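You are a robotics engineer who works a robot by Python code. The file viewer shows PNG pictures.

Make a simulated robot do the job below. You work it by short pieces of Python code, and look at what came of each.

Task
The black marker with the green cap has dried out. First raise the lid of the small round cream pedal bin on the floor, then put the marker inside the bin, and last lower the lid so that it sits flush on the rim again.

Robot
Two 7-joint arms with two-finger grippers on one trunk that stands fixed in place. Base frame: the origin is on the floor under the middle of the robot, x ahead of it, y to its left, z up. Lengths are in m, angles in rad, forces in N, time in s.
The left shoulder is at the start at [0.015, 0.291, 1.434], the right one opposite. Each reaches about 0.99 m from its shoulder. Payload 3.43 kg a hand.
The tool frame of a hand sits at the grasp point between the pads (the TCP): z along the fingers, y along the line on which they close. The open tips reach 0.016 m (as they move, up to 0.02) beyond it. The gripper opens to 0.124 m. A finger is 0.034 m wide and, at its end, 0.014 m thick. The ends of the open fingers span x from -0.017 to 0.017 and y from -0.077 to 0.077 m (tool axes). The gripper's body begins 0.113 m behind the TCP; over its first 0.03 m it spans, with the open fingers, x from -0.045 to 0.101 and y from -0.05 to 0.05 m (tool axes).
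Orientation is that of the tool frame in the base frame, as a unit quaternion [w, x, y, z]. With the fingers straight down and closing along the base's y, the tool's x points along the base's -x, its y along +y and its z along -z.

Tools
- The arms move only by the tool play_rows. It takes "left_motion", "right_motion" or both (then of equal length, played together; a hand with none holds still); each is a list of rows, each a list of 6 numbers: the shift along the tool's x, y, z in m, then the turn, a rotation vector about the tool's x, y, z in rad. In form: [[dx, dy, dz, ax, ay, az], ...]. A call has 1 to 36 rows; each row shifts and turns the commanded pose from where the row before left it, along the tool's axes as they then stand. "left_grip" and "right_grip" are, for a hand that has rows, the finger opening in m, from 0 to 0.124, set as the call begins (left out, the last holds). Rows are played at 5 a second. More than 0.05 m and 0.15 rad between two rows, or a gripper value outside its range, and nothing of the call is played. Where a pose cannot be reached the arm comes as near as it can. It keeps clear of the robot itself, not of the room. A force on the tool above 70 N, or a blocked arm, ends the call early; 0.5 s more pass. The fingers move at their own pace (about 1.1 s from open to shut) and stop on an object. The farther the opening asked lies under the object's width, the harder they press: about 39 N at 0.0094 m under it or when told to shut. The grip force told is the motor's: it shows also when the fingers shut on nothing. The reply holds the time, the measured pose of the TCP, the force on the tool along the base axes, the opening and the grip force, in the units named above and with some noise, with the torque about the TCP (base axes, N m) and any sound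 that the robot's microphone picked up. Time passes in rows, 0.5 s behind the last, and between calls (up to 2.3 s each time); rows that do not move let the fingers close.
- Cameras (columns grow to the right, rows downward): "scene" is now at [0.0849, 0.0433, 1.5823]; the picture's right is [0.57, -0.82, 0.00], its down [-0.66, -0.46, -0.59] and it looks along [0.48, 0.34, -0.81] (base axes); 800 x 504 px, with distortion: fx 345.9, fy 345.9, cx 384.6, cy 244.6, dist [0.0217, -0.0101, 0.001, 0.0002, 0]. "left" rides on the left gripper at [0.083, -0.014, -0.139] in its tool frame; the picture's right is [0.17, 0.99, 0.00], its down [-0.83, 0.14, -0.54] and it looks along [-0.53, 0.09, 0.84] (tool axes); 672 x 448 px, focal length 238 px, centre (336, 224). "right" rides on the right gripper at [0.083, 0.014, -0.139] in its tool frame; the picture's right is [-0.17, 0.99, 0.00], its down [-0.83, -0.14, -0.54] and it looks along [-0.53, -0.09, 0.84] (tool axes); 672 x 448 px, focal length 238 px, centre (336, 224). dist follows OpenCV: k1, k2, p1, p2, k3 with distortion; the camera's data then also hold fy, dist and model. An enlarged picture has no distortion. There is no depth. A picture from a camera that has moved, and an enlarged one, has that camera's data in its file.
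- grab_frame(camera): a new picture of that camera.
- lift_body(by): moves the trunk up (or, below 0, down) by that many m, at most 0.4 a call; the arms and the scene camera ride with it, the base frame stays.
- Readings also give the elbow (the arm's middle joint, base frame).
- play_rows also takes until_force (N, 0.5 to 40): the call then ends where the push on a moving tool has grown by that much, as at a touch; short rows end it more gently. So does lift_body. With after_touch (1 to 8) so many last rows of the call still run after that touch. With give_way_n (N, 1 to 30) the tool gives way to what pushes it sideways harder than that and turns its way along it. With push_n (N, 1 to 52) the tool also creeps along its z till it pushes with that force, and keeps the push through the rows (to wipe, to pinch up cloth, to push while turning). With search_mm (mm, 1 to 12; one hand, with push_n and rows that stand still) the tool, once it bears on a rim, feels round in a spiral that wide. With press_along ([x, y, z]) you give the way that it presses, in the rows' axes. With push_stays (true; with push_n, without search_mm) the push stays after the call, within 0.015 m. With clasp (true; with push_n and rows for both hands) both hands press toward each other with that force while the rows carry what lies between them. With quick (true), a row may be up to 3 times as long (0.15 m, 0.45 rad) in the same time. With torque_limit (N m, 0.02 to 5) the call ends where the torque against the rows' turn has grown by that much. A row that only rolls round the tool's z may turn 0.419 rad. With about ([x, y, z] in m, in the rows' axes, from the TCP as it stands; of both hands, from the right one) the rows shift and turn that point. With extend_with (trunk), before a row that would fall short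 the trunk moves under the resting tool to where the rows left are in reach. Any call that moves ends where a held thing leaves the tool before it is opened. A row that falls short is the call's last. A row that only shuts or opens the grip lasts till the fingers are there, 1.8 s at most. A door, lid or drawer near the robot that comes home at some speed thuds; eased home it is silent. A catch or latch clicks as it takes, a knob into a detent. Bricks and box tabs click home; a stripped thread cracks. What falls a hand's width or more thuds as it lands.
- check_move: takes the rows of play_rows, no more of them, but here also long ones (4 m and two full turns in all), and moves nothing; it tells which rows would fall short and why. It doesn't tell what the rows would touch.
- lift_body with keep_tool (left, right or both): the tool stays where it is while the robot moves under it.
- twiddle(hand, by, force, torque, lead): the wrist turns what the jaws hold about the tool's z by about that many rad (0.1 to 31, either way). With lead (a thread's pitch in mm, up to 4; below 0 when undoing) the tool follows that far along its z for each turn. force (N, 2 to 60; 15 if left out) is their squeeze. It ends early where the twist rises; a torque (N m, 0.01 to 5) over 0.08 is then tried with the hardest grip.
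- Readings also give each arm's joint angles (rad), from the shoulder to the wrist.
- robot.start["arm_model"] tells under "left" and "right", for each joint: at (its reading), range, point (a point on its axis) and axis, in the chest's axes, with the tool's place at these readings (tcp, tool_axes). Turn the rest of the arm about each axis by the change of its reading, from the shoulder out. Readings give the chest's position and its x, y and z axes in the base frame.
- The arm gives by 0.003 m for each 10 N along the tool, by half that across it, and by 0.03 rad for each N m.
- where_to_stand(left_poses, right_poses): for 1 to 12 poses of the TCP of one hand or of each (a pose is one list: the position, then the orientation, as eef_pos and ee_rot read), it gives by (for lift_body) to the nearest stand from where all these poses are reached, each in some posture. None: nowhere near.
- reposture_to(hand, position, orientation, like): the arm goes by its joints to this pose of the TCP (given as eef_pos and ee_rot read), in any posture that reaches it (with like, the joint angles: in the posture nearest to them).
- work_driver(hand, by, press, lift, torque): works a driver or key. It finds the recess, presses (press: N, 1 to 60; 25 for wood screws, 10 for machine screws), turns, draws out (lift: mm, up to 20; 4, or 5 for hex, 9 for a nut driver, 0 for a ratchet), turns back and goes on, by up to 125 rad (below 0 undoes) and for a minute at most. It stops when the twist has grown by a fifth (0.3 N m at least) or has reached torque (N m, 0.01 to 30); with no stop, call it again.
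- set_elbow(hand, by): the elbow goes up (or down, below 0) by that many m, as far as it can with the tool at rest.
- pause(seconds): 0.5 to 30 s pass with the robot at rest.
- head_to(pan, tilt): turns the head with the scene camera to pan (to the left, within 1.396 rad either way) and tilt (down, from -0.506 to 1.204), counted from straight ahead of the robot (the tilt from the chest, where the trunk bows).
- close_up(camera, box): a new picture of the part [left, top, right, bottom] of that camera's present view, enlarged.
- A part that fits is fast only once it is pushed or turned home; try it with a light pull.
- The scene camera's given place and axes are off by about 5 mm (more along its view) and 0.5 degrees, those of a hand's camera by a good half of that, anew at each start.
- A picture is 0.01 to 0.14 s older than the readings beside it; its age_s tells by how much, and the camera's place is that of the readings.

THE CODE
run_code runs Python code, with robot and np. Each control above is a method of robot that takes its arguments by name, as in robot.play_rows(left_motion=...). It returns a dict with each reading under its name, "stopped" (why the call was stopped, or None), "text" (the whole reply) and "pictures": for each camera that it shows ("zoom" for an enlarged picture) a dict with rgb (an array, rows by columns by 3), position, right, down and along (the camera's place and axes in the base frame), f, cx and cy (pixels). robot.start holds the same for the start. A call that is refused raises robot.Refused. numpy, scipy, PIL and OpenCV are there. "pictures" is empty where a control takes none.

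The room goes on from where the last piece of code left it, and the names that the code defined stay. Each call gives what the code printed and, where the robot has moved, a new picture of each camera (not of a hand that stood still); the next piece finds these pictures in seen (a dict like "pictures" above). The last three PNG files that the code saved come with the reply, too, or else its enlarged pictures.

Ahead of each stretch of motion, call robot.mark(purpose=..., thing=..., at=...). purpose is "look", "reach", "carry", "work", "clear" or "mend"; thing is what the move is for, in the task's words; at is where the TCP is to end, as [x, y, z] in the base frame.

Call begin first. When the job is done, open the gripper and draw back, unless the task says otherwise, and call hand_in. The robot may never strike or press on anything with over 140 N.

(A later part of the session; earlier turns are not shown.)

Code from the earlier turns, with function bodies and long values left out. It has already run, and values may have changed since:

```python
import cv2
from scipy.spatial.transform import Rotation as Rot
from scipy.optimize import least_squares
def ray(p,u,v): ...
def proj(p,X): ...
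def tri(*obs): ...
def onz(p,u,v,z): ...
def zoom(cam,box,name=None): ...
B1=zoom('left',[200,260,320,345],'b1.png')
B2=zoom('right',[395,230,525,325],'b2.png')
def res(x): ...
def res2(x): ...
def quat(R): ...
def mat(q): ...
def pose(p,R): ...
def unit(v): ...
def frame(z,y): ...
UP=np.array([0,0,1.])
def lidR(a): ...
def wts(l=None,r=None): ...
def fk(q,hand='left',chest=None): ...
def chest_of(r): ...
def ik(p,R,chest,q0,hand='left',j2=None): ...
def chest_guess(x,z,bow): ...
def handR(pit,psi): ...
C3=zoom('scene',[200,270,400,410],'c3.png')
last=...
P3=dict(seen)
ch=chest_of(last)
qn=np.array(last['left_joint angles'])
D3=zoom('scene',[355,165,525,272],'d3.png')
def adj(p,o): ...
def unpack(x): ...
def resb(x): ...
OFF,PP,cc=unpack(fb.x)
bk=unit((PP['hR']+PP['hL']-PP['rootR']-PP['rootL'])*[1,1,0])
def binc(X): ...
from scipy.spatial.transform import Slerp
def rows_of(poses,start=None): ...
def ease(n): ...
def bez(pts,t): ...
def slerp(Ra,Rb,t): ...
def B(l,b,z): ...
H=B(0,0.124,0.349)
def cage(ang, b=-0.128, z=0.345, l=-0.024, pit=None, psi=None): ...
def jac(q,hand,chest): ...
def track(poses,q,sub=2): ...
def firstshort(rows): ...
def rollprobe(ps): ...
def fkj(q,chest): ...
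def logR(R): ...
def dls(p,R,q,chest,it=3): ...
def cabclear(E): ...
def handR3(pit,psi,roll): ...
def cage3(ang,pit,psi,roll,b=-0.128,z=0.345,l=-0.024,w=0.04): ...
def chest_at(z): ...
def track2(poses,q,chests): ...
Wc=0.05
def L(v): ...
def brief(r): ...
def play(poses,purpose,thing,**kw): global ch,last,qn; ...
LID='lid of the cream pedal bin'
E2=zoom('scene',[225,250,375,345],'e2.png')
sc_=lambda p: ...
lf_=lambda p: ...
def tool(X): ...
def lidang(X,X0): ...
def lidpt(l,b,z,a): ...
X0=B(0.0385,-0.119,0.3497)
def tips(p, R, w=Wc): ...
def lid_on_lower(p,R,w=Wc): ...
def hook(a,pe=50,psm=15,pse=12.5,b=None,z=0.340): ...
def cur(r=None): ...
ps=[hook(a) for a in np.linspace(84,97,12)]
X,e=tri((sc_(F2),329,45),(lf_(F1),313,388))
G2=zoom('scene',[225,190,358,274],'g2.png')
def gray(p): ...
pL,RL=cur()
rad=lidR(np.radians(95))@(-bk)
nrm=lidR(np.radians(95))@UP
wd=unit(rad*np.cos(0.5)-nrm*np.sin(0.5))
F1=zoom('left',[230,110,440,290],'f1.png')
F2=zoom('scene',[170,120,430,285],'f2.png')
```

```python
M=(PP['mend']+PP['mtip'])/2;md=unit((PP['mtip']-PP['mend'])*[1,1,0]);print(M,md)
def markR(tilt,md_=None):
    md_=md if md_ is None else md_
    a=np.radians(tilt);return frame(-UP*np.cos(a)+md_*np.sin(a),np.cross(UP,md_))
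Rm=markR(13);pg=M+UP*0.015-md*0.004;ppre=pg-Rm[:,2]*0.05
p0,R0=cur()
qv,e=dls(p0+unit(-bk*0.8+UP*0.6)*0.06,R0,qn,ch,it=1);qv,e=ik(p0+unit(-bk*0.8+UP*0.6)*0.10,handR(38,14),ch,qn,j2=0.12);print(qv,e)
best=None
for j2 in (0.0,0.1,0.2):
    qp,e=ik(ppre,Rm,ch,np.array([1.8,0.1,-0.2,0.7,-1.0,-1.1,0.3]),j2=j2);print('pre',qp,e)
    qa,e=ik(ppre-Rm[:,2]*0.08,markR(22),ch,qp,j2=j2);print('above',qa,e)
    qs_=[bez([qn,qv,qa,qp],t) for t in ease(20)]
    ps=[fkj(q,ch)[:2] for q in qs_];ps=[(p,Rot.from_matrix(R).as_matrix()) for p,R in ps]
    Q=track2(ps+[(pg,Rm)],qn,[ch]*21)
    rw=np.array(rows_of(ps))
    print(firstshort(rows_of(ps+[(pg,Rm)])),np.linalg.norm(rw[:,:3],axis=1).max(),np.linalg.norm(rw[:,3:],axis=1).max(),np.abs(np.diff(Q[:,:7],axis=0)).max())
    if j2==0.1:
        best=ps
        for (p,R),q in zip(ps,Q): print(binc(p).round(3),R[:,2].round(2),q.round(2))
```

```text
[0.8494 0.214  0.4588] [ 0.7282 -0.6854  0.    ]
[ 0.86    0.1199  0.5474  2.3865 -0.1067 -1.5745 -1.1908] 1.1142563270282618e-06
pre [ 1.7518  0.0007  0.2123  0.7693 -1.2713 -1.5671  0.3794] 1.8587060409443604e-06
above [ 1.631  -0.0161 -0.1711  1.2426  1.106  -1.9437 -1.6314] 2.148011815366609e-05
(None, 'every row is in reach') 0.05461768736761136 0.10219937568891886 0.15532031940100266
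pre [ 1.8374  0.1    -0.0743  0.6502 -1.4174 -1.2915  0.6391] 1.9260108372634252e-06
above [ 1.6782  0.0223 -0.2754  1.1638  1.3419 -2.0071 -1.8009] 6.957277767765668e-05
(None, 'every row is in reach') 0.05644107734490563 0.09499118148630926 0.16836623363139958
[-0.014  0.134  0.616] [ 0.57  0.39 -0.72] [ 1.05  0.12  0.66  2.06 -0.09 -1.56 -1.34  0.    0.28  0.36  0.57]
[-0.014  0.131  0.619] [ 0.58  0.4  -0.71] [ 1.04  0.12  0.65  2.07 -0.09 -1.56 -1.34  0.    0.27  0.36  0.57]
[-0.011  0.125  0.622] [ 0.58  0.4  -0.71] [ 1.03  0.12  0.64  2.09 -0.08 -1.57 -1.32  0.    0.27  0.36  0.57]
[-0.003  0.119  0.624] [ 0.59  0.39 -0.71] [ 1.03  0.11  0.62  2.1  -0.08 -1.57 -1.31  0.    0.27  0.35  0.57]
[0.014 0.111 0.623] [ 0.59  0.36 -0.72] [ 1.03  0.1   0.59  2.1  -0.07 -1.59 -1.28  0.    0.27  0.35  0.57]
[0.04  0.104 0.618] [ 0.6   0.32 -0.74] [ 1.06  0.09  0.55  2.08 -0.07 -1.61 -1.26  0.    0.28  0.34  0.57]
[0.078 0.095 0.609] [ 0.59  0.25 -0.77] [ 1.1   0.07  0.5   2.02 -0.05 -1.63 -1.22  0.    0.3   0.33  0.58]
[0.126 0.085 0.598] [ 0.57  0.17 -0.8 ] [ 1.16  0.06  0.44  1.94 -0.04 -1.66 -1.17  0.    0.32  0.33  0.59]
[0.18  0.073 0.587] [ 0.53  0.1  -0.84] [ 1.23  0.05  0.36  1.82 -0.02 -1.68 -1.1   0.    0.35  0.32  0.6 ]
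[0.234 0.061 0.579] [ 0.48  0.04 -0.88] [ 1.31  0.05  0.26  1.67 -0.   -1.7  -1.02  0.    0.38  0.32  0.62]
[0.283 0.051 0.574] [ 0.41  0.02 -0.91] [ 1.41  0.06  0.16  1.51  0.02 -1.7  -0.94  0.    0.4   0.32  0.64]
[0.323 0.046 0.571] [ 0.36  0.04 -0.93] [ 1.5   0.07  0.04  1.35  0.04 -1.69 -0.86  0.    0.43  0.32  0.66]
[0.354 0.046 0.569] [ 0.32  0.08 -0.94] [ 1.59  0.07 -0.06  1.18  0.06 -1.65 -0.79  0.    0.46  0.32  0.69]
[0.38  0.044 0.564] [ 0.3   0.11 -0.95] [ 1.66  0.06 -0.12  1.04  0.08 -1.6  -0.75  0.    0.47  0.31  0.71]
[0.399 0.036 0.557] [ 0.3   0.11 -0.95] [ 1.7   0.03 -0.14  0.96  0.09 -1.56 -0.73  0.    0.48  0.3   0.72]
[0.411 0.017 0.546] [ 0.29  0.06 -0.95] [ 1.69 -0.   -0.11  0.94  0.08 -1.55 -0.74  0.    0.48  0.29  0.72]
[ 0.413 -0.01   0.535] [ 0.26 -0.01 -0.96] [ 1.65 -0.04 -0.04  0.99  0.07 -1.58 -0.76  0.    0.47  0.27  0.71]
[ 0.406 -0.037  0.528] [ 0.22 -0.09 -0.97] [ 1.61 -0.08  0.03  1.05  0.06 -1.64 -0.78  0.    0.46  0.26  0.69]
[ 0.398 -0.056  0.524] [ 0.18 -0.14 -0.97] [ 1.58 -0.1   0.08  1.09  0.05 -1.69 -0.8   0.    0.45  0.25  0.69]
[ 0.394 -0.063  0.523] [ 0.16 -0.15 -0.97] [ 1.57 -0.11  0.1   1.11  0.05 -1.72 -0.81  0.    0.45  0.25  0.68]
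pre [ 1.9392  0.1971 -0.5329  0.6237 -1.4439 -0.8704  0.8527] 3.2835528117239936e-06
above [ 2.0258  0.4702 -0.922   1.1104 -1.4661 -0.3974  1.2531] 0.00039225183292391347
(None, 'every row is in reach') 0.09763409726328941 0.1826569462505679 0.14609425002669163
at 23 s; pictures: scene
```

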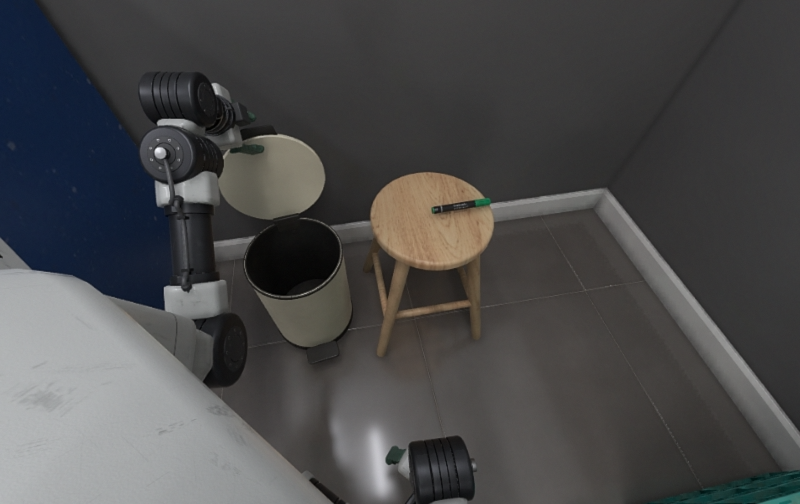

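```python
from scipy.spatial import cKDTree
def lidcloud(a):
    P=[]
    for rr,zs in ((0.125,(0.344,0.355)),(0.115,(0.344,0.364)),(0.10,(0.344,0.374)),(0.085,(0.344,0.378)),(0.07,(0.344,0.38)),(0.04,(0.344,0.384)),(0.01,(0.344,0.385))):
        for t in np.linspace(0,2*np.pi,int(rr*1600)+4):
            for z in zs: P.append(B(rr*np.cos(t),rr*np.sin(t),z))
    for l in np.linspace(-0.038,0.038,25):
        for b in np.linspace(-0.145,-0.12,7):
            for z in (0.3497,0.3537): P.append(B(l,b,z))
    return H+(np.array(P)-H)@lidR(np.radians(a)).T
def boxd(P,lo,hi): return np.linalg.norm(np.maximum(0,np.maximum(np.array(lo)-P,P-np.array(hi))),axis=1).min()
def handclear(p,R,cloud,w):
    P=(cloud-p)@R;out=[]
    for s in(-1,1):
        a=np.array([s*(w/2+0.007),0.014]);b=np.array([s*0.04,-0.09])
        t=np.clip(((P[:,1:]-a)@(b-a))/((b-a)@(b-a)),0,1)
        d=np.linalg.norm(P[:,1:]-a-t[:,None]*(b-a),axis=1)
        out.append((np.hypot(d,np.maximum(0,np.abs(P[:,0])-0.010))-0.007).min())
    out.append(min(boxd(P,[-0.07,-0.06,-0.19],[0.045,0.06,-0.085]),boxd(P,[0,-0.035,-0.17],[0.105,0.01,-0.12]),boxd(P,[-0.075,-0.075,-0.30],[0.075,0.075,-0.19])))
    return np.array(out)
def resample(fn,n,prof=None):
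    ts=np.linspace(0,1,400);P=np.array([fn(t) for t in ts]);s=np.r_[0,np.cumsum(np.linalg.norm(np.diff(P,axis=0),axis=1))]
    u=ease(n) if prof is None else prof
    return [fn(t) for t in np.interp(u*s[-1],s,ts)],u
LC=lidcloud(95)
ctrl=[p0,p0+unit(-bk*0.6+UP*0.8)*0.14,ppre-Rm[:,2]*0.14,ppre]
Ps,u=resample(lambda t:bez(ctrl,t),19)
ps=[(p,slerp(R0,Rm,np.clip((t-0.1)/0.9,0,1))) for p,t in zip(Ps,u)]
Q=track2(ps+[(pg,Rm)],qn,[ch]*21);rw=np.array(rows_of(ps))
print(firstshort(rows_of(ps+[(pg,Rm)])),np.linalg.norm(rw[:,:3],axis=1).max(),np.linalg.norm(rw[:,3:],axis=1).max(),np.abs(np.diff(Q[:,:7],axis=0)).max())
for (p,R),q in zip(ps+[(pg,Rm)],Q): print(binc(p).round(3),handclear(p,R,LC,Wc).round(3),q.round(2))
```

```text
(9, 'left hand would fall short: row 9, 10 (row 9: joint 6 at its end (1 is at the shoulder); short by 0.044 m and 0.07 rad; another posture of the arm reaches the last pose; with extend_with the robot looks for a place from which the rows are in reach)') 0.044234086784195326 0.06850471282240586 0.14441950965634853
[-0.014  0.133  0.618] [0.012 0.012 0.09 ] [ 1.05  0.13  0.65  2.06 -0.08 -1.57 -1.33  0.    0.28  0.36  0.57]
[-0.013  0.127  0.626] [0.02  0.014 0.101] [ 1.05  0.13  0.64  2.09 -0.08 -1.6  -1.32  0.    0.28  0.36  0.57]
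[-0.007  0.115  0.638] [0.033 0.024 0.116] [ 1.04  0.14  0.6   2.13 -0.08 -1.64 -1.29  0.    0.28  0.36  0.57]
[0.006 0.099 0.651] [0.051 0.04  0.133] [ 1.03  0.17  0.54  2.17 -0.08 -1.7  -1.22  0.    0.27  0.37  0.57]
[0.027 0.082 0.662] [0.074 0.055 0.151] [ 1.06  0.19  0.47  2.18 -0.08 -1.8  -1.15  0.    0.29  0.38  0.58]
[0.056 0.063 0.669] [0.097 0.07  0.165] [ 1.11  0.2   0.38  2.18 -0.09 -1.89 -1.07  0.    0.3   0.38  0.59]
[0.09  0.045 0.671] [0.122 0.094 0.175] [ 1.16  0.2   0.29  2.15 -0.09 -1.96 -0.99  0.    0.32  0.38  0.6 ]
[0.128 0.027 0.669] [0.148 0.125 0.181] [ 1.22  0.18  0.21  2.09 -0.09 -2.01 -0.92  0.    0.34  0.37  0.6 ]
[0.168 0.01  0.664] [0.175 0.149 0.192] [ 1.28  0.15  0.14  2.01 -0.09 -2.01 -0.85  0.03  0.36  0.35  0.61]
[ 0.208 -0.006  0.655] [0.203 0.174 0.209] [ 1.33  0.11  0.08  1.92 -0.08 -2.01 -0.81  0.04  0.38  0.34  0.62]
[ 0.248 -0.02   0.643] [0.231 0.2   0.229] [ 1.38  0.07  0.05  1.81 -0.06 -2.01 -0.77  0.02  0.4   0.32  0.63]
[ 0.285 -0.032  0.627] [0.258 0.226 0.24 ] [ 1.42  0.03  0.02  1.69 -0.04 -2.   -0.75  0.    0.41  0.3   0.64]
[ 0.318 -0.043  0.61 ] [0.282 0.249 0.25 ] [ 1.46 -0.01  0.02  1.57 -0.03 -1.95 -0.73  0.    0.42  0.29  0.65]
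[ 0.346 -0.051  0.591] [0.303 0.27  0.254] [ 1.5  -0.05  0.03  1.45 -0.02 -1.9  -0.73  0.    0.43  0.27  0.66]
[ 0.367 -0.057  0.571] [0.319 0.286 0.257] [ 1.53 -0.08  0.04  1.33 -0.01 -1.84 -0.74  0.    0.44  0.26  0.67]
[ 0.382 -0.061  0.552] [0.33  0.296 0.256] [ 1.55 -0.1   0.06  1.24 -0.   -1.79 -0.74  0.    0.44  0.26  0.68]
[ 0.39  -0.063  0.536] [0.335 0.3   0.253] [ 1.56 -0.11  0.09  1.17 -0.   -1.75 -0.75  0.    0.45  0.25  0.68]
[ 0.394 -0.063  0.526] [0.337 0.3   0.251] [ 1.57 -0.11  0.1   1.12 -0.   -1.73 -0.76  0.    0.45  0.25  0.68]
[ 0.394 -0.063  0.523] [0.337 0.3   0.25 ] [ 1.57 -0.11  0.11  1.11 -0.   -1.72 -0.76  0.    0.45  0.25  0.68]
[ 0.406 -0.064  0.474] [0.339 0.299 0.243] [ 1.58 -0.11  0.11  0.97 -0.   -1.58 -0.76  0.    0.45  0.25  0.68]
at 23 s; pictures: scene
```

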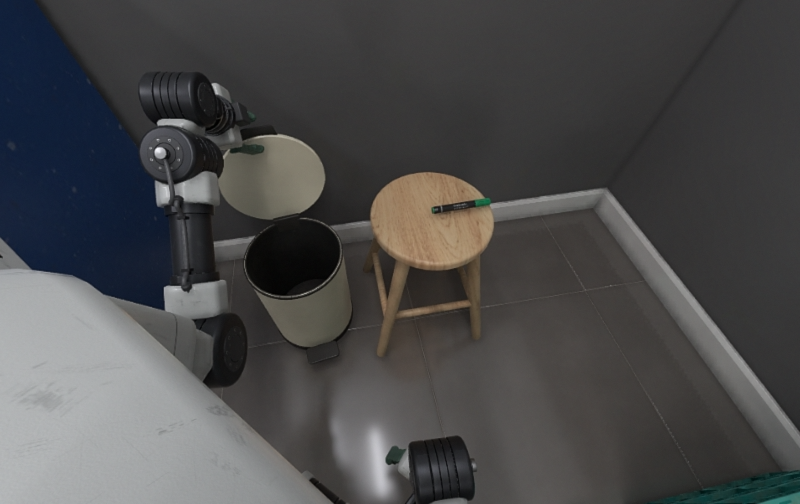

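```python
Rm=markR(8);pg=M+UP*0.014-md*0.002;ppre=pg-Rm[:,2]*0.045
ctrl=[p0,p0+unit(-bk*0.7+UP*0.7)*0.10,ppre-Rm[:,2]*0.09,ppre]
Ps,u=resample(lambda t:bez(ctrl,t),18)
ps=[(p,slerp(R0,Rm,np.clip((t-0.1)/0.9,0,1)**1.35)) for p,t in zip(Ps,u)]
Q=track2(ps+[(pg,Rm)],qn,[ch]*21);rw=np.array(rows_of(ps))
fs=firstshort(rows_of(ps+[(pg,Rm)]))
print(fs,np.linalg.norm(rw[:,:3],axis=1).max(),np.linalg.norm(rw[:,3:],axis=1).max(),np.abs(np.diff(Q[:,:7],axis=0)).max())
for (p,R),q in zip(ps+[(pg,Rm)],Q): print(binc(p).round(3),handclear(p,R,LC,Wc).round(3),q.round(2))
if fs[0] is None and Q[:,5].min()>-1.97 and np.abs(np.diff(Q[:,:7],axis=0)).max()<0.25 and min(cabclear(e) for e in Q[:,8:])>0.17 and Q[-1,3]>0.5:
    r=play(ps,'reach','black marker with the green cap')
    F1=zoom('left',[200,60,470,290],'f1.png');F2=zoom('scene',[320,20,620,240],'f2.png')
```

```text
(None, 'every row is in reach') 0.044357494094721825 0.07816678738974954 0.14284826812083984
[-0.014  0.133  0.618] [0.013 0.011 0.09 ] [ 1.05  0.13  0.65  2.06 -0.08 -1.57 -1.33  0.    0.28  0.36  0.57]
[-0.011  0.124  0.625] [0.022 0.012 0.101] [ 1.04  0.13  0.63  2.09 -0.08 -1.6  -1.31  0.    0.27  0.36  0.57]
[-0.001  0.111  0.633] [0.036 0.019 0.113] [ 1.02  0.15  0.57  2.13 -0.07 -1.63 -1.25  0.    0.27  0.37  0.57]
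[0.018 0.095 0.639] [0.053 0.03  0.126] [ 0.99  0.19  0.48  2.16 -0.07 -1.66 -1.15  0.    0.26  0.38  0.57]
[0.044 0.078 0.642] [0.071 0.042 0.139] [ 1.    0.24  0.37  2.17 -0.08 -1.72 -1.03  0.    0.26  0.39  0.58]
[0.076 0.06  0.642] [0.092 0.063 0.148] [ 1.03  0.27  0.26  2.15 -0.09 -1.78 -0.92  0.    0.27  0.4   0.58]
[0.112 0.042 0.639] [0.114 0.092 0.154] [ 1.09  0.27  0.16  2.11 -0.09 -1.84 -0.83  0.    0.3   0.4   0.59]
[0.151 0.025 0.633] [0.14  0.115 0.166] [ 1.16  0.25  0.07  2.04 -0.1  -1.88 -0.76  0.    0.32  0.39  0.6 ]
[0.192 0.009 0.625] [0.169 0.142 0.185] [ 1.23  0.21  0.    1.95 -0.09 -1.92 -0.71  0.    0.35  0.37  0.61]
[ 0.232 -0.007  0.616] [0.2   0.171 0.207] [ 1.3   0.16 -0.04  1.84 -0.08 -1.93 -0.68  0.    0.37  0.35  0.62]
[ 0.271 -0.021  0.604] [0.232 0.201 0.223] [ 1.37  0.11 -0.07  1.71 -0.07 -1.93 -0.67  0.    0.39  0.33  0.63]
[ 0.307 -0.034  0.591] [0.262 0.23  0.24 ] [ 1.43  0.05 -0.07  1.57 -0.05 -1.91 -0.66  0.    0.41  0.31  0.64]
[ 0.339 -0.045  0.576] [0.289 0.257 0.252] [ 1.49 -0.   -0.06  1.43 -0.04 -1.88 -0.66  0.    0.43  0.29  0.66]
[ 0.365 -0.053  0.561] [0.312 0.279 0.26 ] [ 1.54 -0.04 -0.04  1.29 -0.03 -1.84 -0.67  0.    0.44  0.27  0.67]
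[ 0.384 -0.059  0.546] [0.328 0.296 0.265] [ 1.58 -0.07 -0.02  1.16 -0.02 -1.79 -0.68  0.    0.45  0.26  0.69]
[ 0.396 -0.063  0.532] [0.338 0.306 0.266] [ 1.62 -0.09  0.01  1.06 -0.02 -1.75 -0.69  0.    0.46  0.26  0.7 ]
[ 0.401 -0.064  0.521] [0.342 0.309 0.264] [ 1.64 -0.1   0.03  1.   -0.02 -1.72 -0.69  0.    0.47  0.26  0.7 ]
[ 0.401 -0.064  0.517] [0.342 0.309 0.263] [ 1.64 -0.1   0.04  0.98 -0.02 -1.71 -0.7   0.    0.47  0.26  0.7 ]
[ 0.408 -0.065  0.473] [0.344 0.307 0.253] [ 1.64 -0.1   0.04  0.85 -0.02 -1.59 -0.7   0.    0.47  0.26  0.7 ]
clock: 27.1
left_eef_pos: [0.843, 0.2181, 0.5211]
left_ee_rot: [0.065, 0.366, 0.928, -0.03]
left_ft_force: [0.6, -0.3, 0.9]
left_wrist_torque: [0.04, 0.01, 0.01]
left_width: 0.0492
left_grip_force: 0.0
left_joint angles: [1.642, -0.099, 0.052, 0.981, -0.033, -1.724, -0.686]
left_elbow: [0.4655, 0.2527, 0.7032]
left joints allow a turn about the tool's z of: [3.665, -5.061]
chest position: [0.1451, 0.0001, 0.9485]
stopped None elbow-cabinet 0.45
err [-0.0007 -0.0011  0.0031] [-0.008  0.003  0.003]
at 27 s; pictures: scene, left, f1.png, f2.png
```

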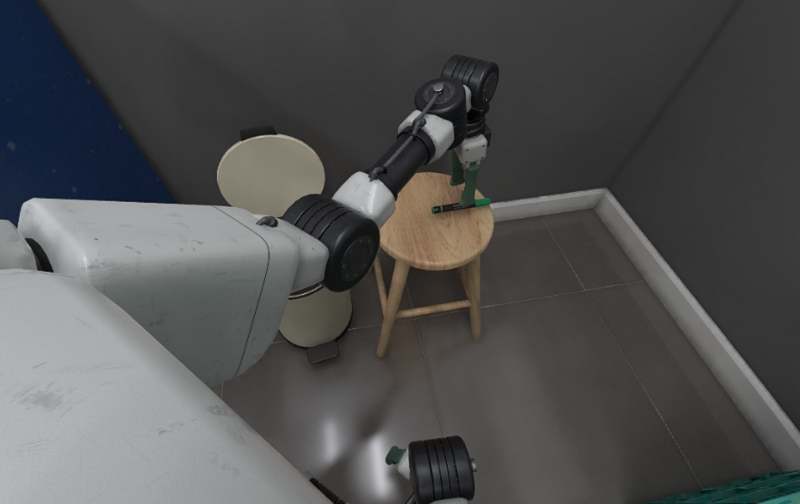

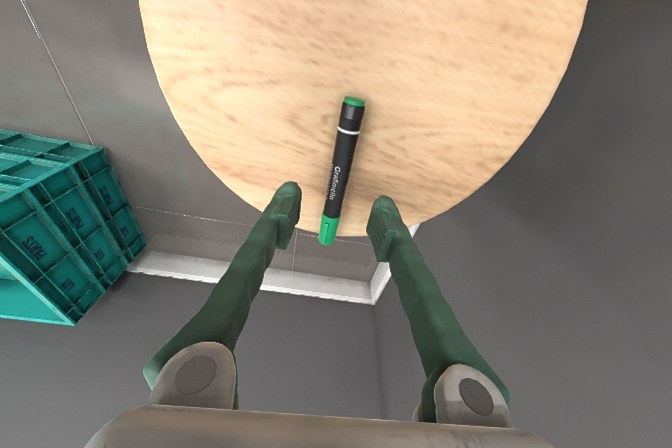

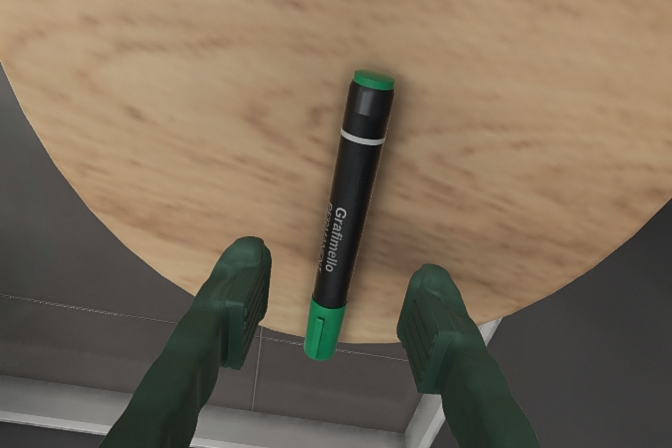

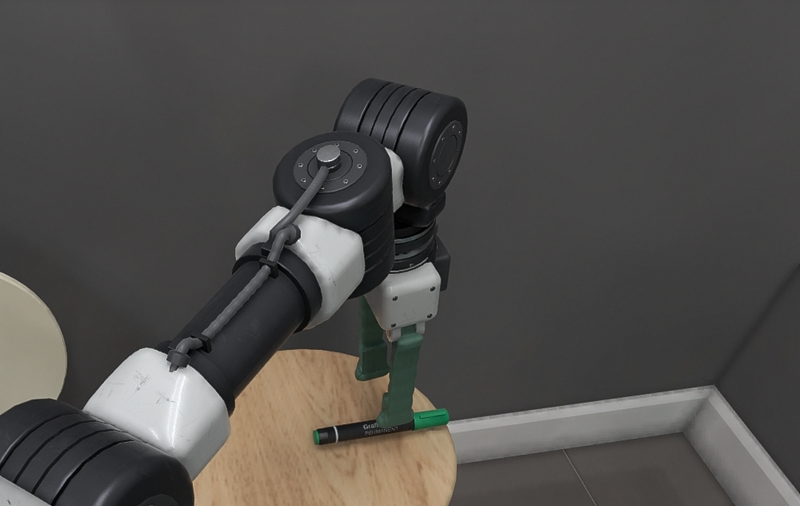

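```python
Xa,e1=tri((lf_(F1),363,136.5),(sc_(D3),406,208),(lf_(B1),249,303));Xb,e2=tri((lf_(F1),329,302),(sc_(D3),563,183),(adj(B2,OFF[2]),198,372))
print(Xa,e1,Xb,e2,unit(Xb-Xa));print(tool(Xa),tool(Xb),tool(M))
print('two-view',tri((lf_(F1),363,136.5),(sc_(D3),406,208)),tri((F1,363,136.5),(B1,249,303)))
o,d1=ray(F1,341,131);o,d2=ray(F1,385,142);print('dia',np.linalg.norm(d1-d2)*np.linalg.norm(Xa-lf_(F1)['position']))
print('raw lateral',tool(onz(F1,363,136.5,0.459)),tool(onz(F1,329,302,0.459)))
print(cur()[0],fkj(qn,ch)[0])
```

```text
[0.8123 0.2466 0.4607] [0.0016, 0.0012, 0.0006] [0.8706 0.19   0.4624] [0.0015, 0.0012, 0.0006] [ 0.7173 -0.6964  0.0209]
[0.0495 0.0002 0.0532] [-0.0312 -0.0014  0.0632] [0.0009 0.0017 0.0621]
two-view (array([0.8119, 0.2463, 0.4612]), [0.0014, 0.0014]) (array([0.8135, 0.2473, 0.4652]), [0.0007, 0.0007])
dia 0.017406358782890506
raw lateral [0.0469 0.0014 0.0553] [-0.0378  0.0007  0.0675]
[0.8427 0.2186 0.5204] [0.8425 0.219  0.5198]
at 27 s; pictures: none, as the robot has not moved
```

```python
MK='black marker with the green cap'
p0,R0=cur()
Mc=np.array([0.8480,0.2128,0.461]);md=unit([0.722,-0.692,0]);Rm=markR(8)
pg=Mc+UP*0.0135-md*0.002
r=play([(p0+(pg-p0)*t,slerp(R0,Rm,t)) for t in ease(6)],'reach',MK,left_grip=0.04)
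if abs(r['left_ft_force'][2])<3:
    robot.mark(purpose='reach',thing=MK,at=L(pg))
    r=robot.play_rows(left_motion=[[0]*6],left_grip=0.009);last=r;qn=np.array(r['left_joint angles']);brief(r)
F1=zoom('left',[240,110,440,290],'f1.png');F2=zoom('scene',[395,150,535,240],'f2.png')
```

```text
clock: 28.6
left_eef_pos: [0.8474, 0.2135, 0.4756]
left_ee_rot: [0.065, 0.376, 0.924, -0.028]
left_ft_force: [0.3, -0.4, 0.0]
left_wrist_torque: [0.03, -0.02, 0.0]
left_width: 0.0396
left_grip_force: 0.1
left_joint angles: [1.642, -0.096, 0.045, 0.853, -0.044, -1.595, -0.691]
left_elbow: [0.4685, 0.2569, 0.7037]
left joints allow a turn about the tool's z of: [3.491, -4.887]
chest position: [0.1451, 0.0001, 0.9485]
stopped None elbow-cabinet 0.449
err [ 0.0007 -0.0004  0.0007] [-0.003  0.001 -0.009]
clock: 29.6
left_eef_pos: [0.8475, 0.2136, 0.4759]
left_ee_rot: [0.065, 0.376, 0.924, -0.028]
left_ft_force: [0.4, -0.9, -0.2]
left_mean force: [-0.04, 0.05, 0.07]
left_wrist_torque: [-0.01, 0.01, -0.02]
left_width: 0.0143
left_grip_force: 15.0
left_joint angles: [1.642, -0.096, 0.045, 0.855, -0.044, -1.595, -0.691]
left_elbow: [0.4685, 0.2553, 0.7044]
left joints allow a turn about the tool's z of: [3.491, -4.887]
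chest position: [0.145, 0.0001, 0.9485]
stopped None elbow-cabinet 0.45
at 30 s; pictures: scene, left, f1.png, f2.png
```

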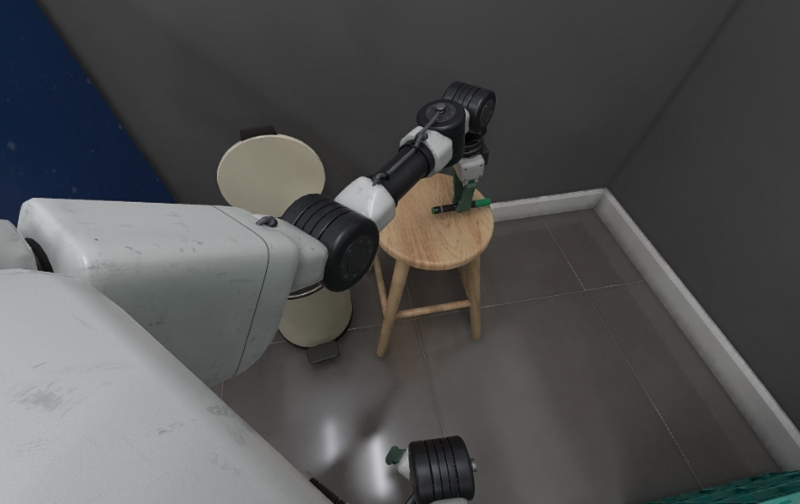

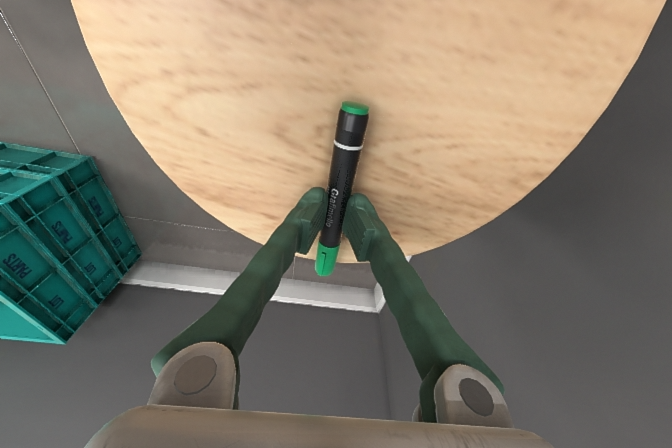

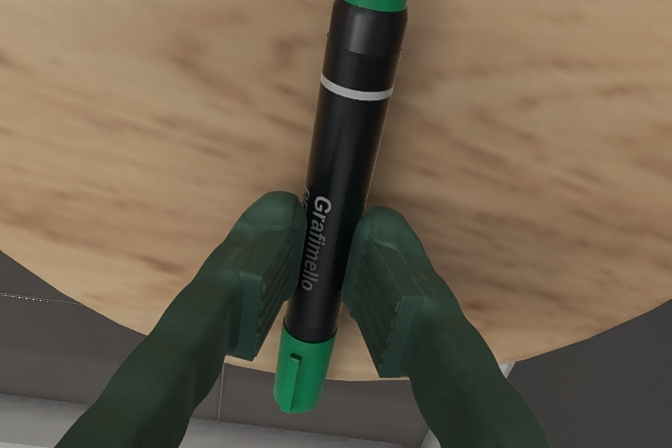

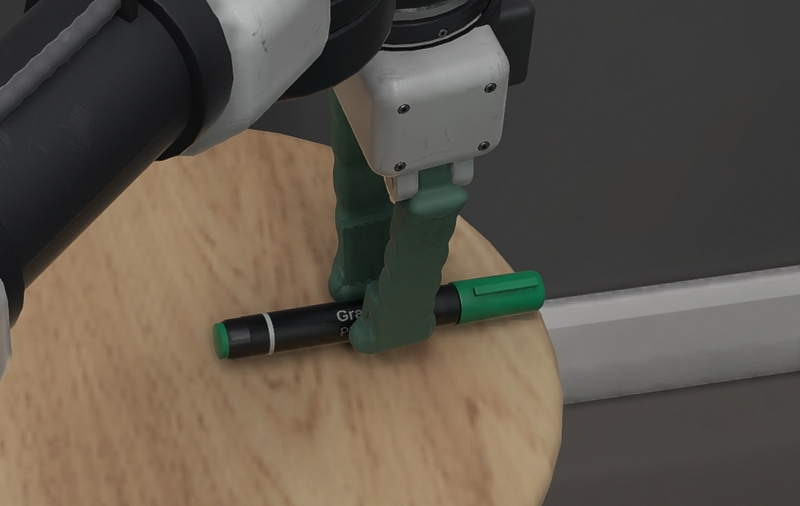

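```python
pc=np.array([0.4025,0.3848,0.5095]);Rc=mat([0.382,0.397,0.699,0.456])
def ontool(p,u,v,k,val,P,R):
    o,d=ray(p,u,v);o=R.T@(o-P);d=R.T@d;return (o+d*(val-o[k])/d[k]).round(3)
for uv,y in (((408,308),0.02),((421,345),-0.02),((388,366),0.02),((397,392),-0.02),((168,346),0.0),((186,334),0.0)): print(uv,ontool(sc_(C3),*uv,1,y,pc,Rc))
pe_=np.array([0.4653,0.4147,0.3615]);Re_=mat([0.335,0.373,0.745,0.441])
p0,R0=cur()
# white block screw, two hand poses
def tooltri(*obs):
    A=np.zeros((3,3));b=np.zeros(3)
    for p,u,v,P,R in obs:
        o,d=ray(p,u,v);o=R.T@(o-P);d=R.T@d;Mx=np.eye(3)-np.outer(d,d);A+=Mx;b+=Mx@o
    return np.linalg.solve(A,b).round(3)
print('screw',tooltri((sc_(C3),289,268,pc,Rc),(sc_(E2),169,384,pe_,Re_)))
for uv in ((403,108),(490,88),(400,166),(484,146)): print(ontool(sc_(F2),*uv,1,-0.058,p0,R0))
for uv in ((131,440),(688,385),(560,205),(220,275)):
    X=binc(onz(sc_(G2),*uv,0.343));print('inner rim',X,np.hypot(*X[:2]))
Rb=frame(-UP,bk)
for z in (0.42,0.3,0.2,0.15,0.13,0.115):
    q,e=ik(B(0.018,0,z),Rb,ch,np.array([1.0,0.2,0.4,0.8,0,-1,-1.0]),j2=0.15);print(z,q.round(2),round(e,4),fkj(q,ch)[3][3])
```

```text
(408, 308) [-0.046  0.02  -0.116]
(421, 345) [-0.042 -0.02  -0.112]
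(388, 366) [-0.052  0.02  -0.153]
(397, 392) [-0.042 -0.02  -0.143]
(168, 346) [ 0.093  0.    -0.151]
(186, 334) [ 0.087  0.    -0.142]
screw [ 0.012  0.052 -0.125]
[ 0.02  -0.058 -0.157]
[-0.009 -0.058 -0.157]
[ 0.02  -0.058 -0.131]
[-0.01  -0.058 -0.131]
inner rim [-0.115   0.0088  0.343 ] 0.11532381144634196
inner rim [ 0.1107 -0.0327  0.343 ] 0.11540802446173039
inner rim [0.0779 0.0805 0.343 ] 0.11199319861213775
inner rim [-0.0716  0.0855  0.343 ] 0.11146941944671762
0.42 [ 1.01  0.15  0.39  1.68  0.16 -1.93 -1.22] 0.0 [0.2674 0.3604 0.5701]
0.3 [ 1.03  0.14  0.59  1.31 -0.79 -1.59 -0.47] 0.0 [0.2729 0.364  0.5725]
0.2 [ 1.04  0.15  0.44  1.01 -0.11 -1.29 -1.01] 0.0 [0.2787 0.3619 0.5739]
0.15 [ 1.14  0.15  0.47  0.71  0.06 -1.09 -1.2 ] 0.0 [0.3142 0.3633 0.588 ]
0.13 [ 1.23  0.15  0.56  0.51  0.19 -0.96 -1.37] 0.0 [0.3437 0.3665 0.6035]
0.115 [ 1.33  0.22  0.53  0.24  0.13 -0.8  -1.31] 0.0006 [0.3721 0.3915 0.6282]
at 30 s; pictures: none, as the robot has not moved
```

```python
def bincloud():
    return np.array([B(r*np.cos(t),r*np.sin(t),z) for z in np.arange(0.025,0.346,0.01) for r in [np.interp(z,[0.02,0.345],[0.102,0.113])] for t in np.linspace(0,2*np.pi,120)])
BC=bincloud()
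lo=0.015
def leanR(deg):
    h=unit([0.42,0.21,0]);return Rot.from_rotvec(np.cross(-UP,h)*np.radians(deg)).as_matrix()@Rb
pa=B(lo,0,0.40)
ctrl=[p0,p0+UP*0.09,B(0.16,-0.02,0.53),B(lo,0,0.56),pa]
Ps,u=resample(lambda t:bez(ctrl,t),20)
sl=Slerp([0,0.08,0.6,0.8,1],Rot.from_matrix([R0,R0,leanR(19),leanR(17),leanR(6)]))
carry=[(p,sl(t).as_matrix()) for p,t in zip(Ps,u)]
def desc(z): return B(lo,0,z),leanR(np.interp(z,[0.28,0.40],[0,6]))
down=[desc(0.40-0.265*t) for t in ease(14)]
ps=carry+down
Q=track2(ps,qn,[ch]*len(ps));rw=np.array(rows_of(ps));fs=firstshort(rows_of(ps))
print(fs,np.linalg.norm(rw[:,:3],axis=1).max(),np.linalg.norm(rw[:,3:],axis=1).max(),np.abs(np.diff(Q[:,:7],axis=0)).max())
for (p,R),q in zip(ps,Q): print(binc(p).round(3),handclear(p,R,LC,0.015).min().round(3),handclear(p,R,BC,0.015).min().round(3),q.round(2))
```

```text
(None, 'every row is in reach') 0.03903294146029202 0.052473502354239115 0.13709583227928723
[ 0.408 -0.066  0.479] 0.254 0.298 [ 1.64 -0.1   0.05  0.86 -0.04 -1.6  -0.69  0.    0.47  0.26  0.7 ]
[ 0.406 -0.066  0.488] 0.256 0.304 [ 1.64 -0.1   0.05  0.89 -0.05 -1.63 -0.69  0.    0.47  0.26  0.7 ]
[ 0.399 -0.064  0.501] 0.254 0.309 [ 1.63 -0.09  0.05  0.96 -0.05 -1.68 -0.7   0.    0.46  0.26  0.7 ]
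[ 0.383 -0.061  0.513] 0.247 0.3 [ 1.59 -0.09  0.06  1.06 -0.06 -1.75 -0.7   0.    0.45  0.26  0.69]
[ 0.36  -0.057  0.523] 0.237 0.286 [ 1.53 -0.07  0.05  1.2  -0.06 -1.8  -0.7   0.    0.44  0.27  0.67]
[ 0.332 -0.052  0.53 ] 0.225 0.267 [ 1.47 -0.04  0.05  1.33 -0.07 -1.85 -0.7   0.    0.42  0.28  0.65]
[ 0.299 -0.046  0.534] 0.205 0.244 [ 1.4  -0.01  0.05  1.47 -0.07 -1.89 -0.7   0.    0.4   0.29  0.63]
[ 0.263 -0.04   0.536] 0.183 0.221 [ 1.32  0.02  0.06  1.6  -0.08 -1.92 -0.71  0.    0.38  0.3   0.62]
[ 0.226 -0.034  0.537] 0.163 0.198 [ 1.25  0.05  0.09  1.71 -0.09 -1.93 -0.72  0.    0.36  0.31  0.6 ]
[ 0.187 -0.027  0.535] 0.146 0.178 [ 1.17  0.08  0.12  1.82 -0.09 -1.93 -0.73  0.    0.33  0.33  0.59]
[ 0.149 -0.021  0.53 ] 0.131 0.162 [ 1.09  0.1   0.16  1.91 -0.09 -1.9  -0.75  0.    0.3   0.34  0.58]
[ 0.112 -0.015  0.522] 0.123 0.152 [ 1.03  0.1   0.24  1.96 -0.09 -1.9  -0.83  0.    0.28  0.34  0.57]
[ 0.079 -0.01   0.51 ] 0.115 0.143 [ 0.99  0.08  0.33  1.98 -0.09 -1.88 -0.92  0.    0.26  0.33  0.56]
[ 0.051 -0.005  0.492] 0.108 0.133 [ 0.95  0.06  0.41  1.98 -0.08 -1.85 -1.    0.    0.25  0.33  0.56]
[ 0.032 -0.002  0.47 ] 0.099 0.122 [ 0.95  0.05  0.47  1.94 -0.08 -1.85 -1.05  0.    0.24  0.32  0.56]
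[ 0.021 -0.001  0.447] 0.092 0.11 [ 0.95  0.05  0.49  1.87 -0.08 -1.83 -1.08  0.    0.24  0.33  0.56]
[ 0.017 -0.     0.427] 0.086 0.099 [ 0.95  0.05  0.5   1.81 -0.08 -1.82 -1.09  0.    0.24  0.33  0.56]
[ 0.015 -0.     0.412] 0.082 0.092 [ 0.95  0.06  0.5   1.77 -0.08 -1.8  -1.09  0.    0.25  0.33  0.56]
[ 0.015 -0.     0.403] 0.08 0.088 [ 0.96  0.06  0.5   1.74 -0.08 -1.8  -1.09  0.    0.25  0.33  0.56]
[ 0.015 -0.     0.4  ] 0.079 0.086 [ 0.96  0.06  0.5   1.72 -0.08 -1.79 -1.09  0.    0.25  0.33  0.56]
[ 0.015 -0.     0.397] 0.079 0.085 [ 0.96  0.06  0.5   1.72 -0.08 -1.79 -1.09  0.    0.25  0.33  0.56]
[ 0.015 -0.     0.387] 0.077 0.081 [ 0.96  0.07  0.5   1.69 -0.08 -1.77 -1.08  0.    0.25  0.33  0.56]
[ 0.015 -0.     0.371] 0.074 0.077 [ 0.96  0.07  0.5   1.64 -0.08 -1.74 -1.08  0.    0.25  0.33  0.56]
[ 0.015 -0.     0.35 ] 0.071 0.075 [ 0.96  0.07  0.49  1.58 -0.08 -1.69 -1.08  0.    0.25  0.33  0.56]
[ 0.015 -0.     0.325] 0.065 0.065 [ 0.97  0.08  0.49  1.49 -0.08 -1.64 -1.07  0.    0.25  0.34  0.56]
[ 0.015 -0.     0.297] 0.058 0.038 [ 0.98  0.1   0.48  1.39 -0.08 -1.58 -1.07  0.    0.26  0.34  0.56]
[ 0.015 -0.     0.268] 0.053 0.012 [ 0.99  0.11  0.47  1.28 -0.07 -1.51 -1.07  0.    0.26  0.35  0.57]
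[ 0.015 -0.     0.238] 0.051 0.009 [ 1.01  0.12  0.46  1.18 -0.07 -1.42 -1.07  0.    0.27  0.35  0.57]
[ 0.015 -0.     0.21 ] 0.048 0.008 [ 1.03  0.13  0.45  1.06 -0.06 -1.33 -1.07  0.    0.27  0.36  0.57]
[ 0.015 -0.     0.185] 0.046 0.007 [ 1.06  0.15  0.44  0.94 -0.06 -1.24 -1.07  0.    0.28  0.36  0.58]
[ 0.015 -0.     0.164] 0.044 0.006 [ 1.09  0.17  0.43  0.82 -0.05 -1.15 -1.07  0.    0.3   0.37  0.58]
[ 0.015 -0.     0.148] 0.044 0.0 [ 1.13  0.18  0.42  0.71 -0.05 -1.08 -1.07  0.    0.31  0.37  0.59]
[ 0.015 -0.     0.138] 0.044 0.0 [ 1.16  0.19  0.42  0.63 -0.04 -1.03 -1.08  0.    0.32  0.38  0.59]
[ 0.015 -0.     0.135] 0.044 0.0 [ 1.17  0.2   0.42  0.6  -0.04 -1.01 -1.08  0.    0.32  0.38  0.6 ]
at 30 s; pictures: scene
```

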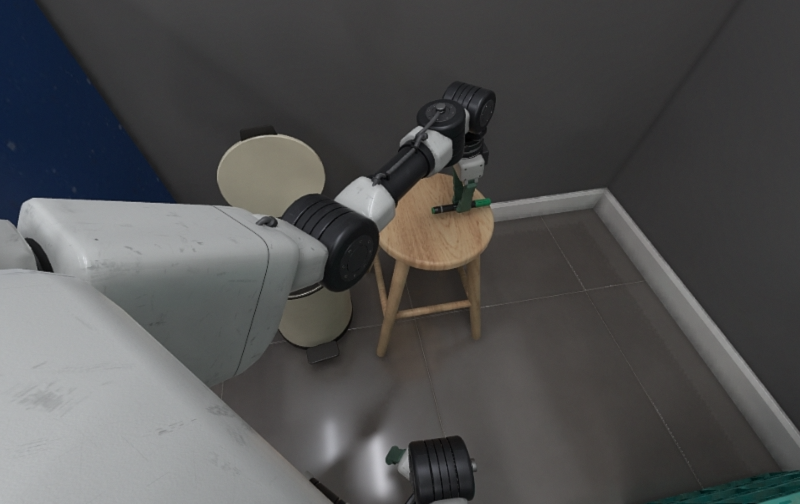

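```python
def cpath(t): return bez(ctrl,t/0.85) if t<=0.85 else B(lo,0,0.40-0.085*(t-0.85)/0.15)
Ps,u=resample(cpath,21)
tot=np.linalg.norm(np.diff([cpath(t) for t in np.linspace(0,1,400)],axis=0),axis=1).sum();k=1-0.085/tot
sl=Slerp([0,0.08*k,0.6*k,0.8*k,k,1],Rot.from_matrix([R0,R0,leanR(20),leanR(17),leanR(6),leanR(1)]))
carry=[(p,sl(min(t,1)).as_matrix()) for p,t in zip(Ps,u)]
fs=firstshort(rows_of(carry));print(fs)
if fs[0] is None:
    r=play(carry,'carry',MK)
    F2=zoom('scene',[160,140,440,330],'f2.png')
```

```text
(None, 'every row is in reach')
clock: 34.2
left_eef_pos: [0.5744, 0.5058, 0.3156]
left_ee_rot: [0.008, 0.321, 0.947, 0.009]
left_ft_force: [-0.5, 0.2, -0.2]
left_wrist_torque: [0.03, 0.0, 0.0]
left_width: 0.0138
left_grip_force: 13.7
left_joint angles: [0.967, 0.087, 0.485, 1.461, -0.091, -1.627, -1.054]
left_elbow: [0.253, 0.3404, 0.5615]
left joints allow a turn about the tool's z of: [3.142, -5.411]
chest position: [0.145, 0.0001, 0.9485]
stopped None elbow-cabinet 0.274
err [-0.002 -0.001 -0.   ] [ 0.004 -0.005  0.003]
at 34 s; pictures: scene, left, f2.png
```

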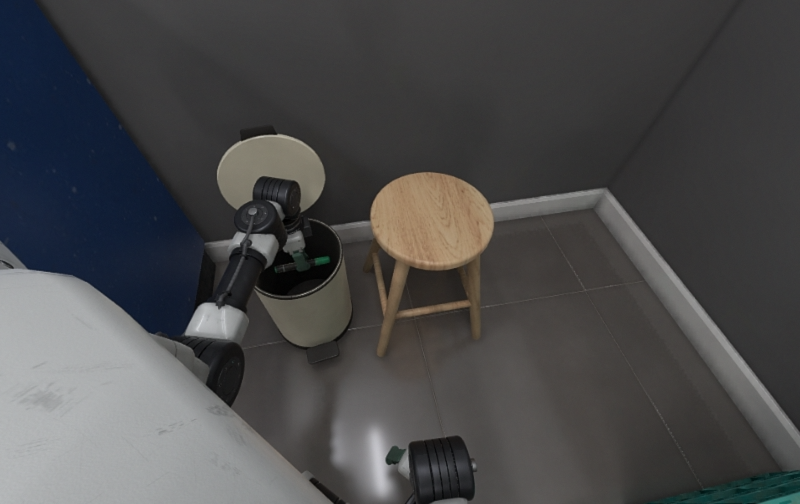

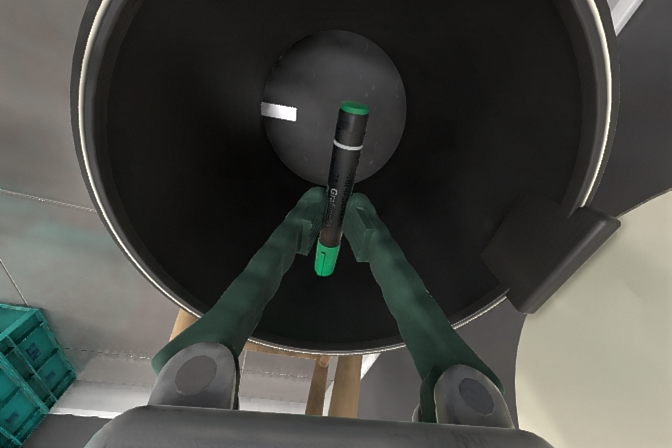

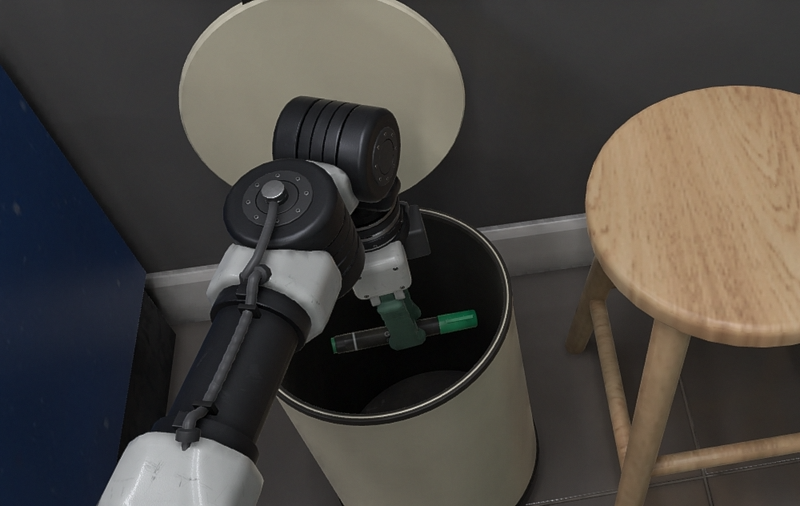

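```python
pl=lf_(seen['left'])
pts=[(pl,u,v) for u,v in ((261,110),(334,29),(406,105),(300,175),(380,165),(285,50),(385,52))]+[(sc_(F2),420,372),(sc_(F2),364,409)]
f=least_squares(lambda x:[np.hypot(*binc(onz(p,u,v,x[0]))[:2])-x[1] for p,u,v in pts],[0.02,0.1]);print('floor z, r',f.x,f.fun)
for uv in ((82,110),(612,100),(330,352),(145,262),(103,5),(595,5)):
    X=binc(onz(pl,*uv,0.343));print(X,np.hypot(*X[:2]))
print('cam',binc(pl['position']))
print('hinge block',binc(onz(pl,586,206,0.355)),binc(onz(pl,510,296,0.345)))
q,e=ik(B(0.018,0,0.135),Rb,ch,np.array([1.17,0.2,0.42,0.6,-0.04,-1.01,-1.08]));P_,T_,J_,pts_=fkj(q,ch)
rim=np.array([B(0.113*np.cos(t),0.113*np.sin(t),z) for t in np.linspace(0,2*np.pi,200) for z in (0.32,0.33,0.345)])
def cyl(c,a,r,h,P):
    d=P-c;z=d@a;rr=np.linalg.norm(d-np.outer(z,a),axis=1);return np.hypot(np.maximum(0,rr-r),np.maximum(0,np.abs(z)-h)).min()
print('J6 housing',cyl(pts_[5],J_[3:,5],0.047,0.05,rim),'J5 housing',cyl(pts_[4],J_[3:,4],0.047,0.055,rim))
P_,T_,J_,pts_=fkj(qn,ch)
for h in (0.04,0.05,0.06): print(h,proj(sc_(F2),pts_[5]+J_[3:,5]*h),proj(sc_(F2),pts_[4]+J_[3:,4]*h))
```

```text
floor z, r [0.0179 0.1197] [ 0.005   0.001  -0.0029 -0.0017 -0.0072  0.0026 -0.0011  0.0042  0.0001]
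[-0.0408 -0.1174  0.343 ] 0.12427319896919355
[-0.0801  0.0925  0.343 ] 0.12235515734458659
[0.1213 0.0082 0.343 ] 0.12159399252107228
[ 0.0402 -0.1136  0.343 ] 0.12053979214334083
[-0.0758 -0.0984  0.343 ] 0.12421343505451865
[-0.1043  0.0634  0.343 ] 0.12207051423966685
cam [-0.0712 -0.0224  0.4493]
hinge block [-0.0387  0.1028  0.355 ] [0.034 0.116 0.345]
J6 housing 0.03287921151598728 J5 housing 0.02821928948101114
0.04 [389.4903 155.144 ] [279.6112 199.1003]
0.05 [402.1108 157.2036] [274.6588 190.117 ]
0.06 [414.7752 159.2703] [269.5674 180.8815]
at 34 s; pictures: none, as the robot has not moved
```

```python
p0,R0=cur();pd_=B(0.021,0.003,0.128)
def dpath(t):
    p=p0+(pd_-p0)*t;k=min(1,t*3);p[:2]=p0[:2]+(pd_-p0)[:2]*k;return p,slerp(R0,Rb,k)
down=[dpath(t) for t in ease(12)]
fs=firstshort(rows_of(down));print(fs,track2(down,qn,[ch]*12)[-1].round(2))
if fs[0] is None:
    r=play(down,'carry',MK)
    if not r['stopped'] and np.linalg.norm(r['left_ft_force'])<2.5:
        robot.mark(purpose='clear',thing=MK,at=L(pd_))
        r=robot.play_rows(left_motion=[[0]*6],left_grip=Wc);last=r;qn=np.array(r['left_joint angles']);brief(r)
    F2=zoom('scene',[160,140,440,330],'f2.png')
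```

```text
(None, 'every row is in reach') [ 1.23  0.22  0.39  0.46 -0.04 -0.94 -1.07  0.    0.34  0.39  0.61]
clock: 37.0
left_eef_pos: [0.5816, 0.5064, 0.1284]
left_ee_rot: [0.001, 0.321, 0.947, 0.001]
left_ft_force: [0.5, 0.5, -0.5]
left_wrist_torque: [-0.03, 0.02, -0.03]
left_width: 0.0138
left_grip_force: 13.3
left_joint angles: [1.225, 0.225, 0.38, 0.461, -0.058, -0.937, -1.044]
left_elbow: [0.3412, 0.3891, 0.607]
left joints allow a turn about the tool's z of: [2.443, -4.712]
chest position: [0.145, 0.0001, 0.9485]
stopped None elbow-cabinet 0.267
err [-0.001   0.001  -0.0001] [ 0.001 -0.003  0.003]
clock: 38.0
left_eef_pos: [0.5818, 0.5065, 0.1285]
left_ee_rot: [-0.002, 0.321, 0.947, -0.003]
left_ft_force: [0.5, 0.6, 0.3]
left_mean force: [0.21, -0.02, 0.0]
left_wrist_torque: [0.01, -0.01, -0.01]
left_width: 0.05
left_grip_force: 0.1
left_joint angles: [1.241, 0.232, 0.379, 0.433, -0.058, -0.934, -1.047]
left_elbow: [0.3442, 0.391, 0.614]
left joints allow a turn about the tool's z of: [2.443, -4.712]
chest position: [0.145, 0.0001, 0.9485]
heard: thud
stopped None elbow-cabinet 0.267
at 38 s; pictures: scene, left, f2.png
```

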